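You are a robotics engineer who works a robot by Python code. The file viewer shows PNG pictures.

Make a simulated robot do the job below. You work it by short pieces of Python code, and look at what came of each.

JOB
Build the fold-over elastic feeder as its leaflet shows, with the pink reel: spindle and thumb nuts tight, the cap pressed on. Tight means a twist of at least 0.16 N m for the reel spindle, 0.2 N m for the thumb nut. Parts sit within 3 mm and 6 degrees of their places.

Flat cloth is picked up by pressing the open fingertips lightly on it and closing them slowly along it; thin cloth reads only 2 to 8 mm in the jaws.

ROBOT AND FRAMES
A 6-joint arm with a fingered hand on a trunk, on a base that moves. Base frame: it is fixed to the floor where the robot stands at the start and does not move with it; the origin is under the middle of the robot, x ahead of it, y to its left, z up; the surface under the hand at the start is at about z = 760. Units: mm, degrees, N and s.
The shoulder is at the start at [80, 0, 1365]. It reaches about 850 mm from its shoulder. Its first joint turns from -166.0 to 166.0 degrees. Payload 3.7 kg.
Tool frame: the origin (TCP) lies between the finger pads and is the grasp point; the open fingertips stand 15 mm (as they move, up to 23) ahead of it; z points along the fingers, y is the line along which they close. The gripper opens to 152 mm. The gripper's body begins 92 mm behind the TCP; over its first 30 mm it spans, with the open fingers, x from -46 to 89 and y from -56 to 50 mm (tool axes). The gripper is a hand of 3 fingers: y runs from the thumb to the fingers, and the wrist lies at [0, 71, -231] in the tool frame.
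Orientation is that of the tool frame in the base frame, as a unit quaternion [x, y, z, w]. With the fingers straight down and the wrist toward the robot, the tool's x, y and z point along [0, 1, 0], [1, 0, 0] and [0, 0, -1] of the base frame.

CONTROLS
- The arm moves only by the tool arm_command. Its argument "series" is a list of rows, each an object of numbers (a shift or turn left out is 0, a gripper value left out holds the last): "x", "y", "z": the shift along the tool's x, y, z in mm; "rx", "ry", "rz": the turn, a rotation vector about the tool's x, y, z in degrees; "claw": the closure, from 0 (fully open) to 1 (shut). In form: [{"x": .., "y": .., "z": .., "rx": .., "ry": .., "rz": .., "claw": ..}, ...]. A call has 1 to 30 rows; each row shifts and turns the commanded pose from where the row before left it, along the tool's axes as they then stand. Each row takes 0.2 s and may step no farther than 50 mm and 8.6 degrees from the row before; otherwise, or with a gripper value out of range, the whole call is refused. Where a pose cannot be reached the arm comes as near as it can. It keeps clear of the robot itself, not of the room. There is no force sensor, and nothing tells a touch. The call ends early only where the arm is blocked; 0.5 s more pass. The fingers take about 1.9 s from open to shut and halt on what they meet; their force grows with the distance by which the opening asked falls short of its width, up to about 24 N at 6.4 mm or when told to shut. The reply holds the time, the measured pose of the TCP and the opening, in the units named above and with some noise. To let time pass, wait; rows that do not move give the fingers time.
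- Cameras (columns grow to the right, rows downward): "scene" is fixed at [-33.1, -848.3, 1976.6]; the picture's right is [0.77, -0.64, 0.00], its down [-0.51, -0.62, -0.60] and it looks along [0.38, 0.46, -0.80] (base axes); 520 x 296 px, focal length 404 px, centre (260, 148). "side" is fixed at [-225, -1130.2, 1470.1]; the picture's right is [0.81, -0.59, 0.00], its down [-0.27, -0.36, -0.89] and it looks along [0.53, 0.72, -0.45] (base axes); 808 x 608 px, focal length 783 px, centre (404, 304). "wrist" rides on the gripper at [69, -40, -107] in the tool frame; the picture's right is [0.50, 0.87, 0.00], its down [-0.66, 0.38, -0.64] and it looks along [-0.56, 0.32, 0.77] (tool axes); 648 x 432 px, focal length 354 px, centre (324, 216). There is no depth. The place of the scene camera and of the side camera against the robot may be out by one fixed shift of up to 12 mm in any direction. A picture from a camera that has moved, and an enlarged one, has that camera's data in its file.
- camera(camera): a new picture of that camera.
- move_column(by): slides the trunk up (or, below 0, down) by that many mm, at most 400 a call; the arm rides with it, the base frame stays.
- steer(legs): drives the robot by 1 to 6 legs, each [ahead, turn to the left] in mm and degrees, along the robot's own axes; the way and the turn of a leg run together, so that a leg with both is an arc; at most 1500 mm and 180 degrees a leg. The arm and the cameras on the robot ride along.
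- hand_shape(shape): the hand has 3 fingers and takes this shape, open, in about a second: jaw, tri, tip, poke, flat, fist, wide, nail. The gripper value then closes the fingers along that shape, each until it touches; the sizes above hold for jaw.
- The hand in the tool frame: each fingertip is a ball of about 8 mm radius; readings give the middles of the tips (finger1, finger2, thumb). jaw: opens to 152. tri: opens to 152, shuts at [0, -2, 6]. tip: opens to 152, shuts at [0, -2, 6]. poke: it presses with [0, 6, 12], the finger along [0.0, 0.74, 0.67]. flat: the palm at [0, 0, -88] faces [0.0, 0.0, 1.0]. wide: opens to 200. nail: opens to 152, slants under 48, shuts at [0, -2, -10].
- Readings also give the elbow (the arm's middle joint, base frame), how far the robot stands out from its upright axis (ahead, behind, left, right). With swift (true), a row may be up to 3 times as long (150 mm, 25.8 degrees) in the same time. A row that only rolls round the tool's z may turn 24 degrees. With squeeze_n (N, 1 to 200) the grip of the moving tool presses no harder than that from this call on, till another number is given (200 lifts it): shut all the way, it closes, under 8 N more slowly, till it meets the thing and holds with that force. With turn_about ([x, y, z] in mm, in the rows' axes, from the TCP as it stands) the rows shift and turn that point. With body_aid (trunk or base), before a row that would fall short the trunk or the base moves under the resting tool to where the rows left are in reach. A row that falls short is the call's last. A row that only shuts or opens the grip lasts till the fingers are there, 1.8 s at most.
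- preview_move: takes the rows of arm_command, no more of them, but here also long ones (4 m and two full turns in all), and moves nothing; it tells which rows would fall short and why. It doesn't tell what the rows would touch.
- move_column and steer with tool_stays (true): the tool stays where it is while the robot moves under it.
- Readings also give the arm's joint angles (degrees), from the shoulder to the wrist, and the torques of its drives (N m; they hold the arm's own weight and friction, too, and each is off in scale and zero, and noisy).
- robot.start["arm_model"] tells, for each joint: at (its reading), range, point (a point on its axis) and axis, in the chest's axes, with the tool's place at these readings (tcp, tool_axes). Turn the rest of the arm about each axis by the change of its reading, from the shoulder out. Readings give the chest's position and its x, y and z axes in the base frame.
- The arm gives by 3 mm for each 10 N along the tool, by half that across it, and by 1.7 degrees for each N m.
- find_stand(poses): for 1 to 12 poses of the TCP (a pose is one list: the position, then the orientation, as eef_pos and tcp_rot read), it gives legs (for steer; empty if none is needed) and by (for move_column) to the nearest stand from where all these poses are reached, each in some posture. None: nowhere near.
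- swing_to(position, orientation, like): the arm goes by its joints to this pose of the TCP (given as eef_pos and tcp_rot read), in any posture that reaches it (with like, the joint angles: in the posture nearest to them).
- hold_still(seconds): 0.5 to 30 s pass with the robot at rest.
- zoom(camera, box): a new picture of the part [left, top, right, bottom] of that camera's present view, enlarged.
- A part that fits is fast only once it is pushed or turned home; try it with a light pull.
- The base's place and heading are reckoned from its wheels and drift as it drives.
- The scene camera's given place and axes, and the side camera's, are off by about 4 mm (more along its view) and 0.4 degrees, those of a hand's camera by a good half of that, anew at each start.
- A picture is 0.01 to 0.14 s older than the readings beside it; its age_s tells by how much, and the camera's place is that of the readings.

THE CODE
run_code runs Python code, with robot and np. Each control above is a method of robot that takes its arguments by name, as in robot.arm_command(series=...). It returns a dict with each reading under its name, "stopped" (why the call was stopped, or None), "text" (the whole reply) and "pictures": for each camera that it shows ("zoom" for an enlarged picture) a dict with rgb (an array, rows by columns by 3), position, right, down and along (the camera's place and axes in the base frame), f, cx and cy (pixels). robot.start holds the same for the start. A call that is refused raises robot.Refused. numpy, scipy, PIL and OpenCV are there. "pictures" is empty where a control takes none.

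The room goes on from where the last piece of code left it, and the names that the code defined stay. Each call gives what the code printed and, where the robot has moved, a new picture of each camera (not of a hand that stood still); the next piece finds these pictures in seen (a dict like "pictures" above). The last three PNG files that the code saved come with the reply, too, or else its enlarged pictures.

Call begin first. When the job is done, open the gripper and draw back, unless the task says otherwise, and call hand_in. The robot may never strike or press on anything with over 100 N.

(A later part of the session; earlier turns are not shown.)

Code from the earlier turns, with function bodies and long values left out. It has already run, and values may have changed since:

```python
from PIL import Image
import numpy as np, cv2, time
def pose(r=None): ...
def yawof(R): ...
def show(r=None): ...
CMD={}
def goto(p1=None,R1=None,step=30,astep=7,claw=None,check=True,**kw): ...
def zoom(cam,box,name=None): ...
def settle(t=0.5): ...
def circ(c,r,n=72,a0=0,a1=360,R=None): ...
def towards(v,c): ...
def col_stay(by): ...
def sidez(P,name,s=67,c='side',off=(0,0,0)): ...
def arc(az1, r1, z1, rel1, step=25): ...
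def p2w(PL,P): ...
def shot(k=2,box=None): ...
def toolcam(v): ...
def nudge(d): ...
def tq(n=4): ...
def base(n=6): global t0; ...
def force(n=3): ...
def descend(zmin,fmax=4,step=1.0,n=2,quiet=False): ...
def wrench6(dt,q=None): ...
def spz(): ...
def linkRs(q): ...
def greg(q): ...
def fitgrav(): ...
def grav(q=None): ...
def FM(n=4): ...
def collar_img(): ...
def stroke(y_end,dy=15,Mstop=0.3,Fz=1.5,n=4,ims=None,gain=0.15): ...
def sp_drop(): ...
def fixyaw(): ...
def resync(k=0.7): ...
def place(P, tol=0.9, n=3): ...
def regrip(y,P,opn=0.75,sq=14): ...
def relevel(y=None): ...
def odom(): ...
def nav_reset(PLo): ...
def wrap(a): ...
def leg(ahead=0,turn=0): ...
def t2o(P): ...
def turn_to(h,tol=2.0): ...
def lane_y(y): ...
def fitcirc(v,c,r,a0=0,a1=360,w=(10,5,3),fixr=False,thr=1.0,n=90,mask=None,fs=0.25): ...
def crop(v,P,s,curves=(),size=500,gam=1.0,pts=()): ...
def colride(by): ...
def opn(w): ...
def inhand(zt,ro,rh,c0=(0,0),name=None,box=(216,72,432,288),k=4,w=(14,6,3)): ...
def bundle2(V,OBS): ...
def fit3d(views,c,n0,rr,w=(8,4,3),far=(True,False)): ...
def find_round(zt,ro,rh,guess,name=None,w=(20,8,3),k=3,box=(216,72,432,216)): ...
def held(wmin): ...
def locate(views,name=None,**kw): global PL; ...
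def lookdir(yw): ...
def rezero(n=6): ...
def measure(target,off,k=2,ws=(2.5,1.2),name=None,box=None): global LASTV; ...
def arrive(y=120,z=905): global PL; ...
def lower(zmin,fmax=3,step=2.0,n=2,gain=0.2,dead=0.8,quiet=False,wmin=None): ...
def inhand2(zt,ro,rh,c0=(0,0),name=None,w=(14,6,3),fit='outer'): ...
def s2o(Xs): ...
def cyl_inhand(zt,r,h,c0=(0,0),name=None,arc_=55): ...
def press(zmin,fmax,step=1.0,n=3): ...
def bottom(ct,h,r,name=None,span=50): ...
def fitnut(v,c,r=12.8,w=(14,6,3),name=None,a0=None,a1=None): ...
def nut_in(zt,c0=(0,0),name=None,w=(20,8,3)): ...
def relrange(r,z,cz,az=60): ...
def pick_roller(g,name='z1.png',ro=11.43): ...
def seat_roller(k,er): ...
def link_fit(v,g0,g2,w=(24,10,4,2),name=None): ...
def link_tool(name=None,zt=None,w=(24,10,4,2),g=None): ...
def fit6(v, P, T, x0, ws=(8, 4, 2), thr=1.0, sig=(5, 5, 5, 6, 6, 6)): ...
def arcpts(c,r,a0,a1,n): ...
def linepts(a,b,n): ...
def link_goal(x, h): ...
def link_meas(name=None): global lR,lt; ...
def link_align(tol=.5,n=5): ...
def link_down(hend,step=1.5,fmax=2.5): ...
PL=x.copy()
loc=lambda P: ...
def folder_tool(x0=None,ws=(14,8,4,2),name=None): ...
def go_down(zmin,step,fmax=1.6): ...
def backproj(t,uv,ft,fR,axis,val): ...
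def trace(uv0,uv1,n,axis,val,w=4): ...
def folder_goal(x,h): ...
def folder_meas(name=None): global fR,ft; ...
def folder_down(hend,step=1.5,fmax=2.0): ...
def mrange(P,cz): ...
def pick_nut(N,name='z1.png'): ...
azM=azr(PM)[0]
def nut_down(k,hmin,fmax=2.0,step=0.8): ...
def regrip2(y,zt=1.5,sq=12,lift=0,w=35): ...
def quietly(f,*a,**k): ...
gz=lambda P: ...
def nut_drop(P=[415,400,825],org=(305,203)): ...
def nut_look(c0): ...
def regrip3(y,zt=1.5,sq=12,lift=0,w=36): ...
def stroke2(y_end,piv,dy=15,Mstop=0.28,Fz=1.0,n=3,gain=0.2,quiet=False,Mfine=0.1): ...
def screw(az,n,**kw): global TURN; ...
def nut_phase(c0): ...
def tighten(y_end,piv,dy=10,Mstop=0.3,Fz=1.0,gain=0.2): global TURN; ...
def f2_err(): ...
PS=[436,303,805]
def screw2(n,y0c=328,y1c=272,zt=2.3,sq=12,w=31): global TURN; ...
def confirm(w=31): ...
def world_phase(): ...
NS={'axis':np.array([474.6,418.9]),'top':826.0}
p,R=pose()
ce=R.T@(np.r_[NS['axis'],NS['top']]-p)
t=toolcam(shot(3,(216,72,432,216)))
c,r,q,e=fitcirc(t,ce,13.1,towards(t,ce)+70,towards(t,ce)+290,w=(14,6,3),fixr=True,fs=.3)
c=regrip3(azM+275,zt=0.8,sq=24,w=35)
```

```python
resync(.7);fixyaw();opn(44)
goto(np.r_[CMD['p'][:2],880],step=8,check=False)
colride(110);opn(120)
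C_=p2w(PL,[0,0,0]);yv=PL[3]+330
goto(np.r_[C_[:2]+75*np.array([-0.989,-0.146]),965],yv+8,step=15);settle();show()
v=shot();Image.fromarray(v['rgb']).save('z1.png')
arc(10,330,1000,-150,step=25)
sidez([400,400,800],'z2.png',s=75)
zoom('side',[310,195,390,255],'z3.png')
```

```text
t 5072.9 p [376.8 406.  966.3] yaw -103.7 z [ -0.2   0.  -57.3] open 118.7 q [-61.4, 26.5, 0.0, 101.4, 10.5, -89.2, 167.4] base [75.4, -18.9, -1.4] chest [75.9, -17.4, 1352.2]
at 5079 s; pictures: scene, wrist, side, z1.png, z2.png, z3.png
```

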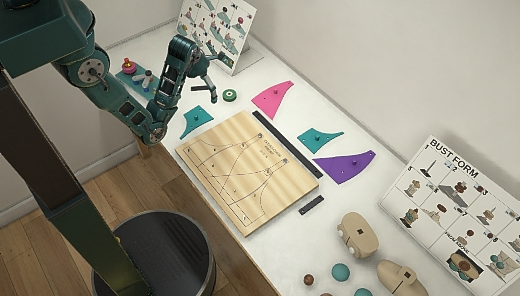

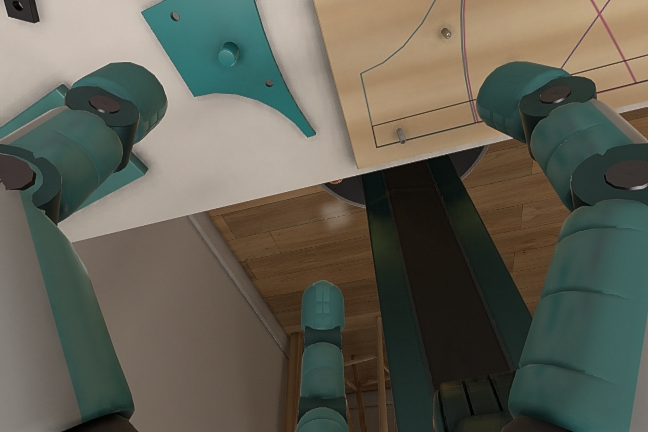

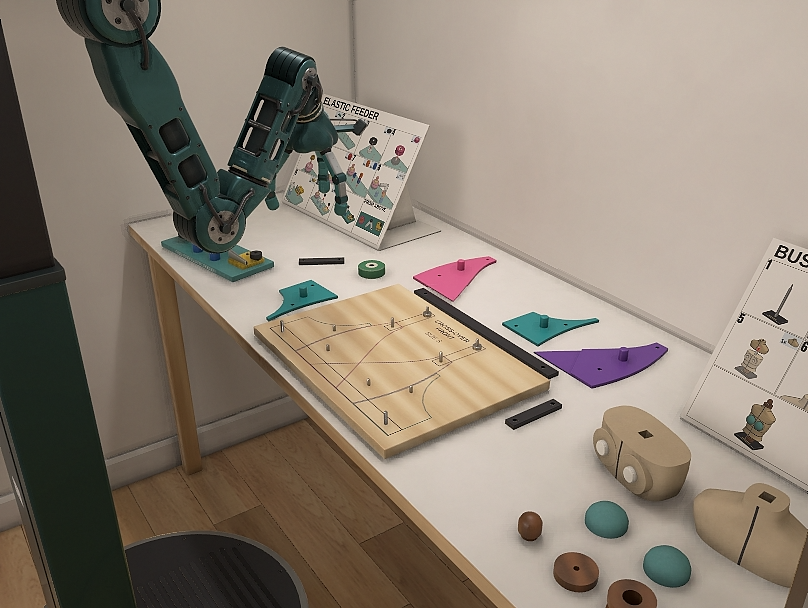

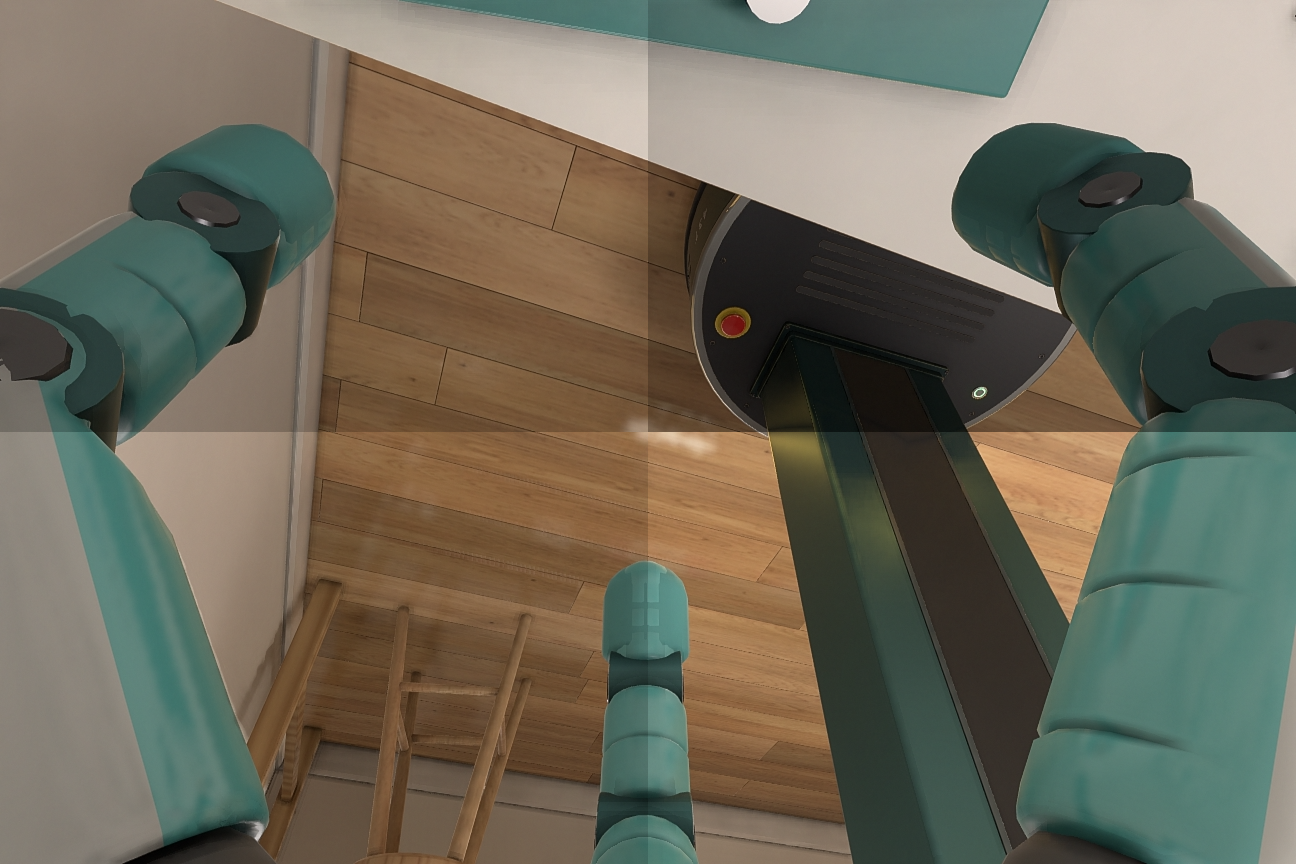

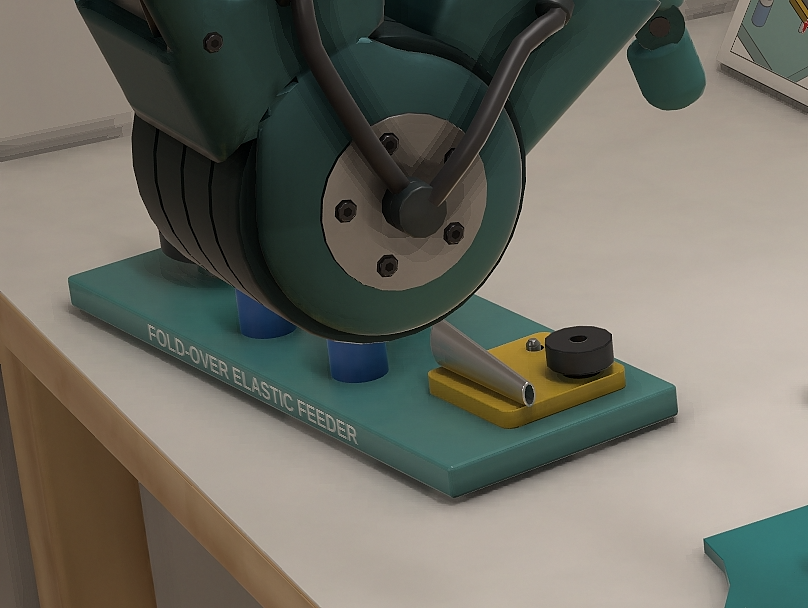

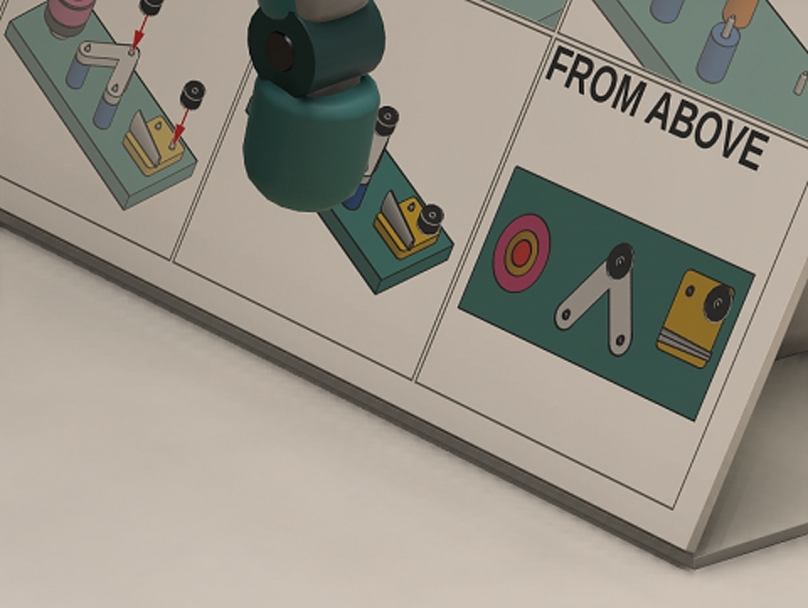

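```python
colride(60)
arc(-35,340,1060,-150,step=25);settle(2);show()
sidez([400,400,800],'z1.png',s=70)
zoom('scene',[105,50,195,112],'z2.png')
a_=robot.start['pictures']['side']['rgb'];b_=robot.camera(camera='side')['pictures']['side']['rgb']
Image.fromarray(np.concatenate([a_[180:,120:],b_[180:,120:]],0)).save('z3.png')
```

```text
t 5086.9 p [ 432.8 -214.3 1057.8] yaw 174.9 z [  0.1   0.1 -57.3] open 118.7 q [41.2, 12.7, 0.0, 134.5, 25.0, -111.5, 159.4] base [75.4, -18.9, -1.4] chest [75.0, -16.5, 1413.3]
at 5087 s; pictures: scene, wrist, side, z1.png, z2.png, z3.png
```

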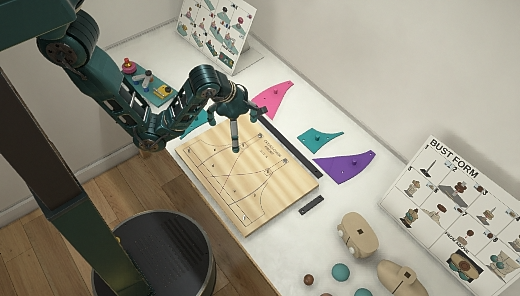

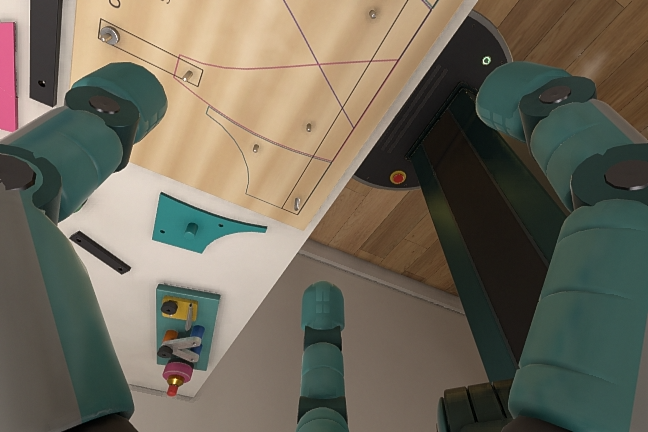

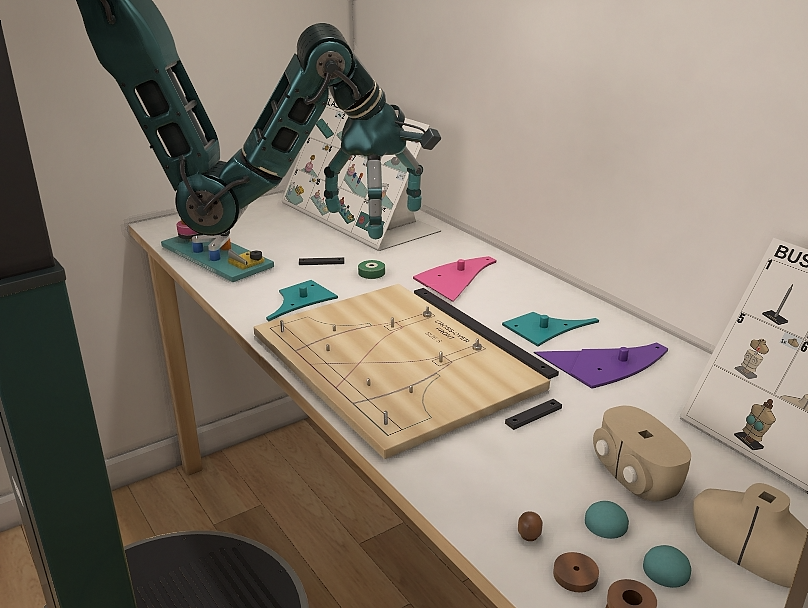

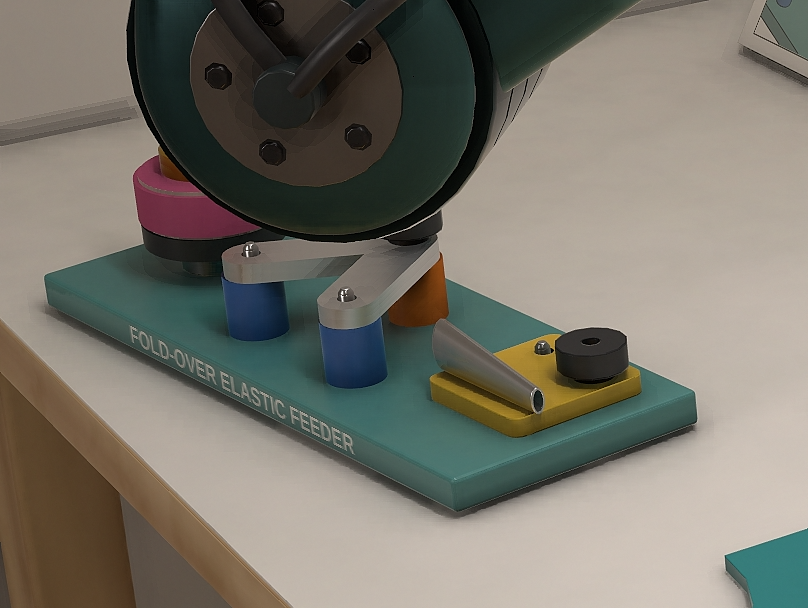

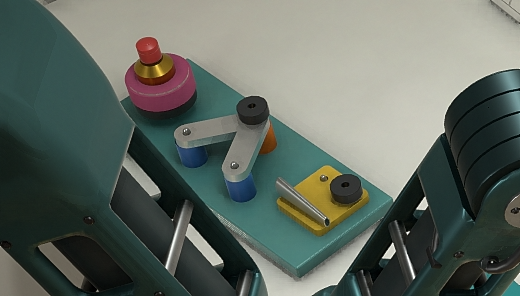

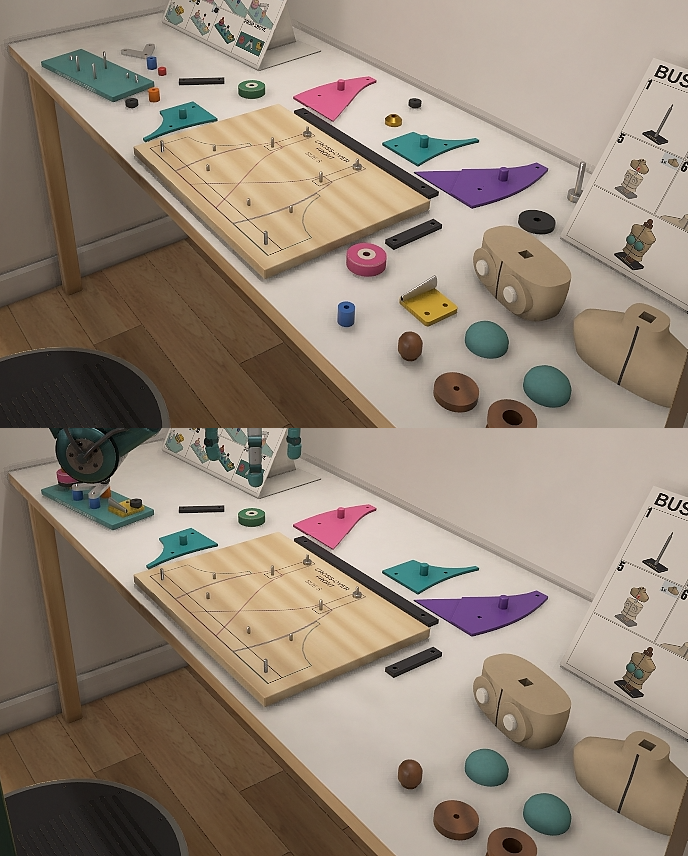

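Request:
hand_in()

```text
Handed in.
```

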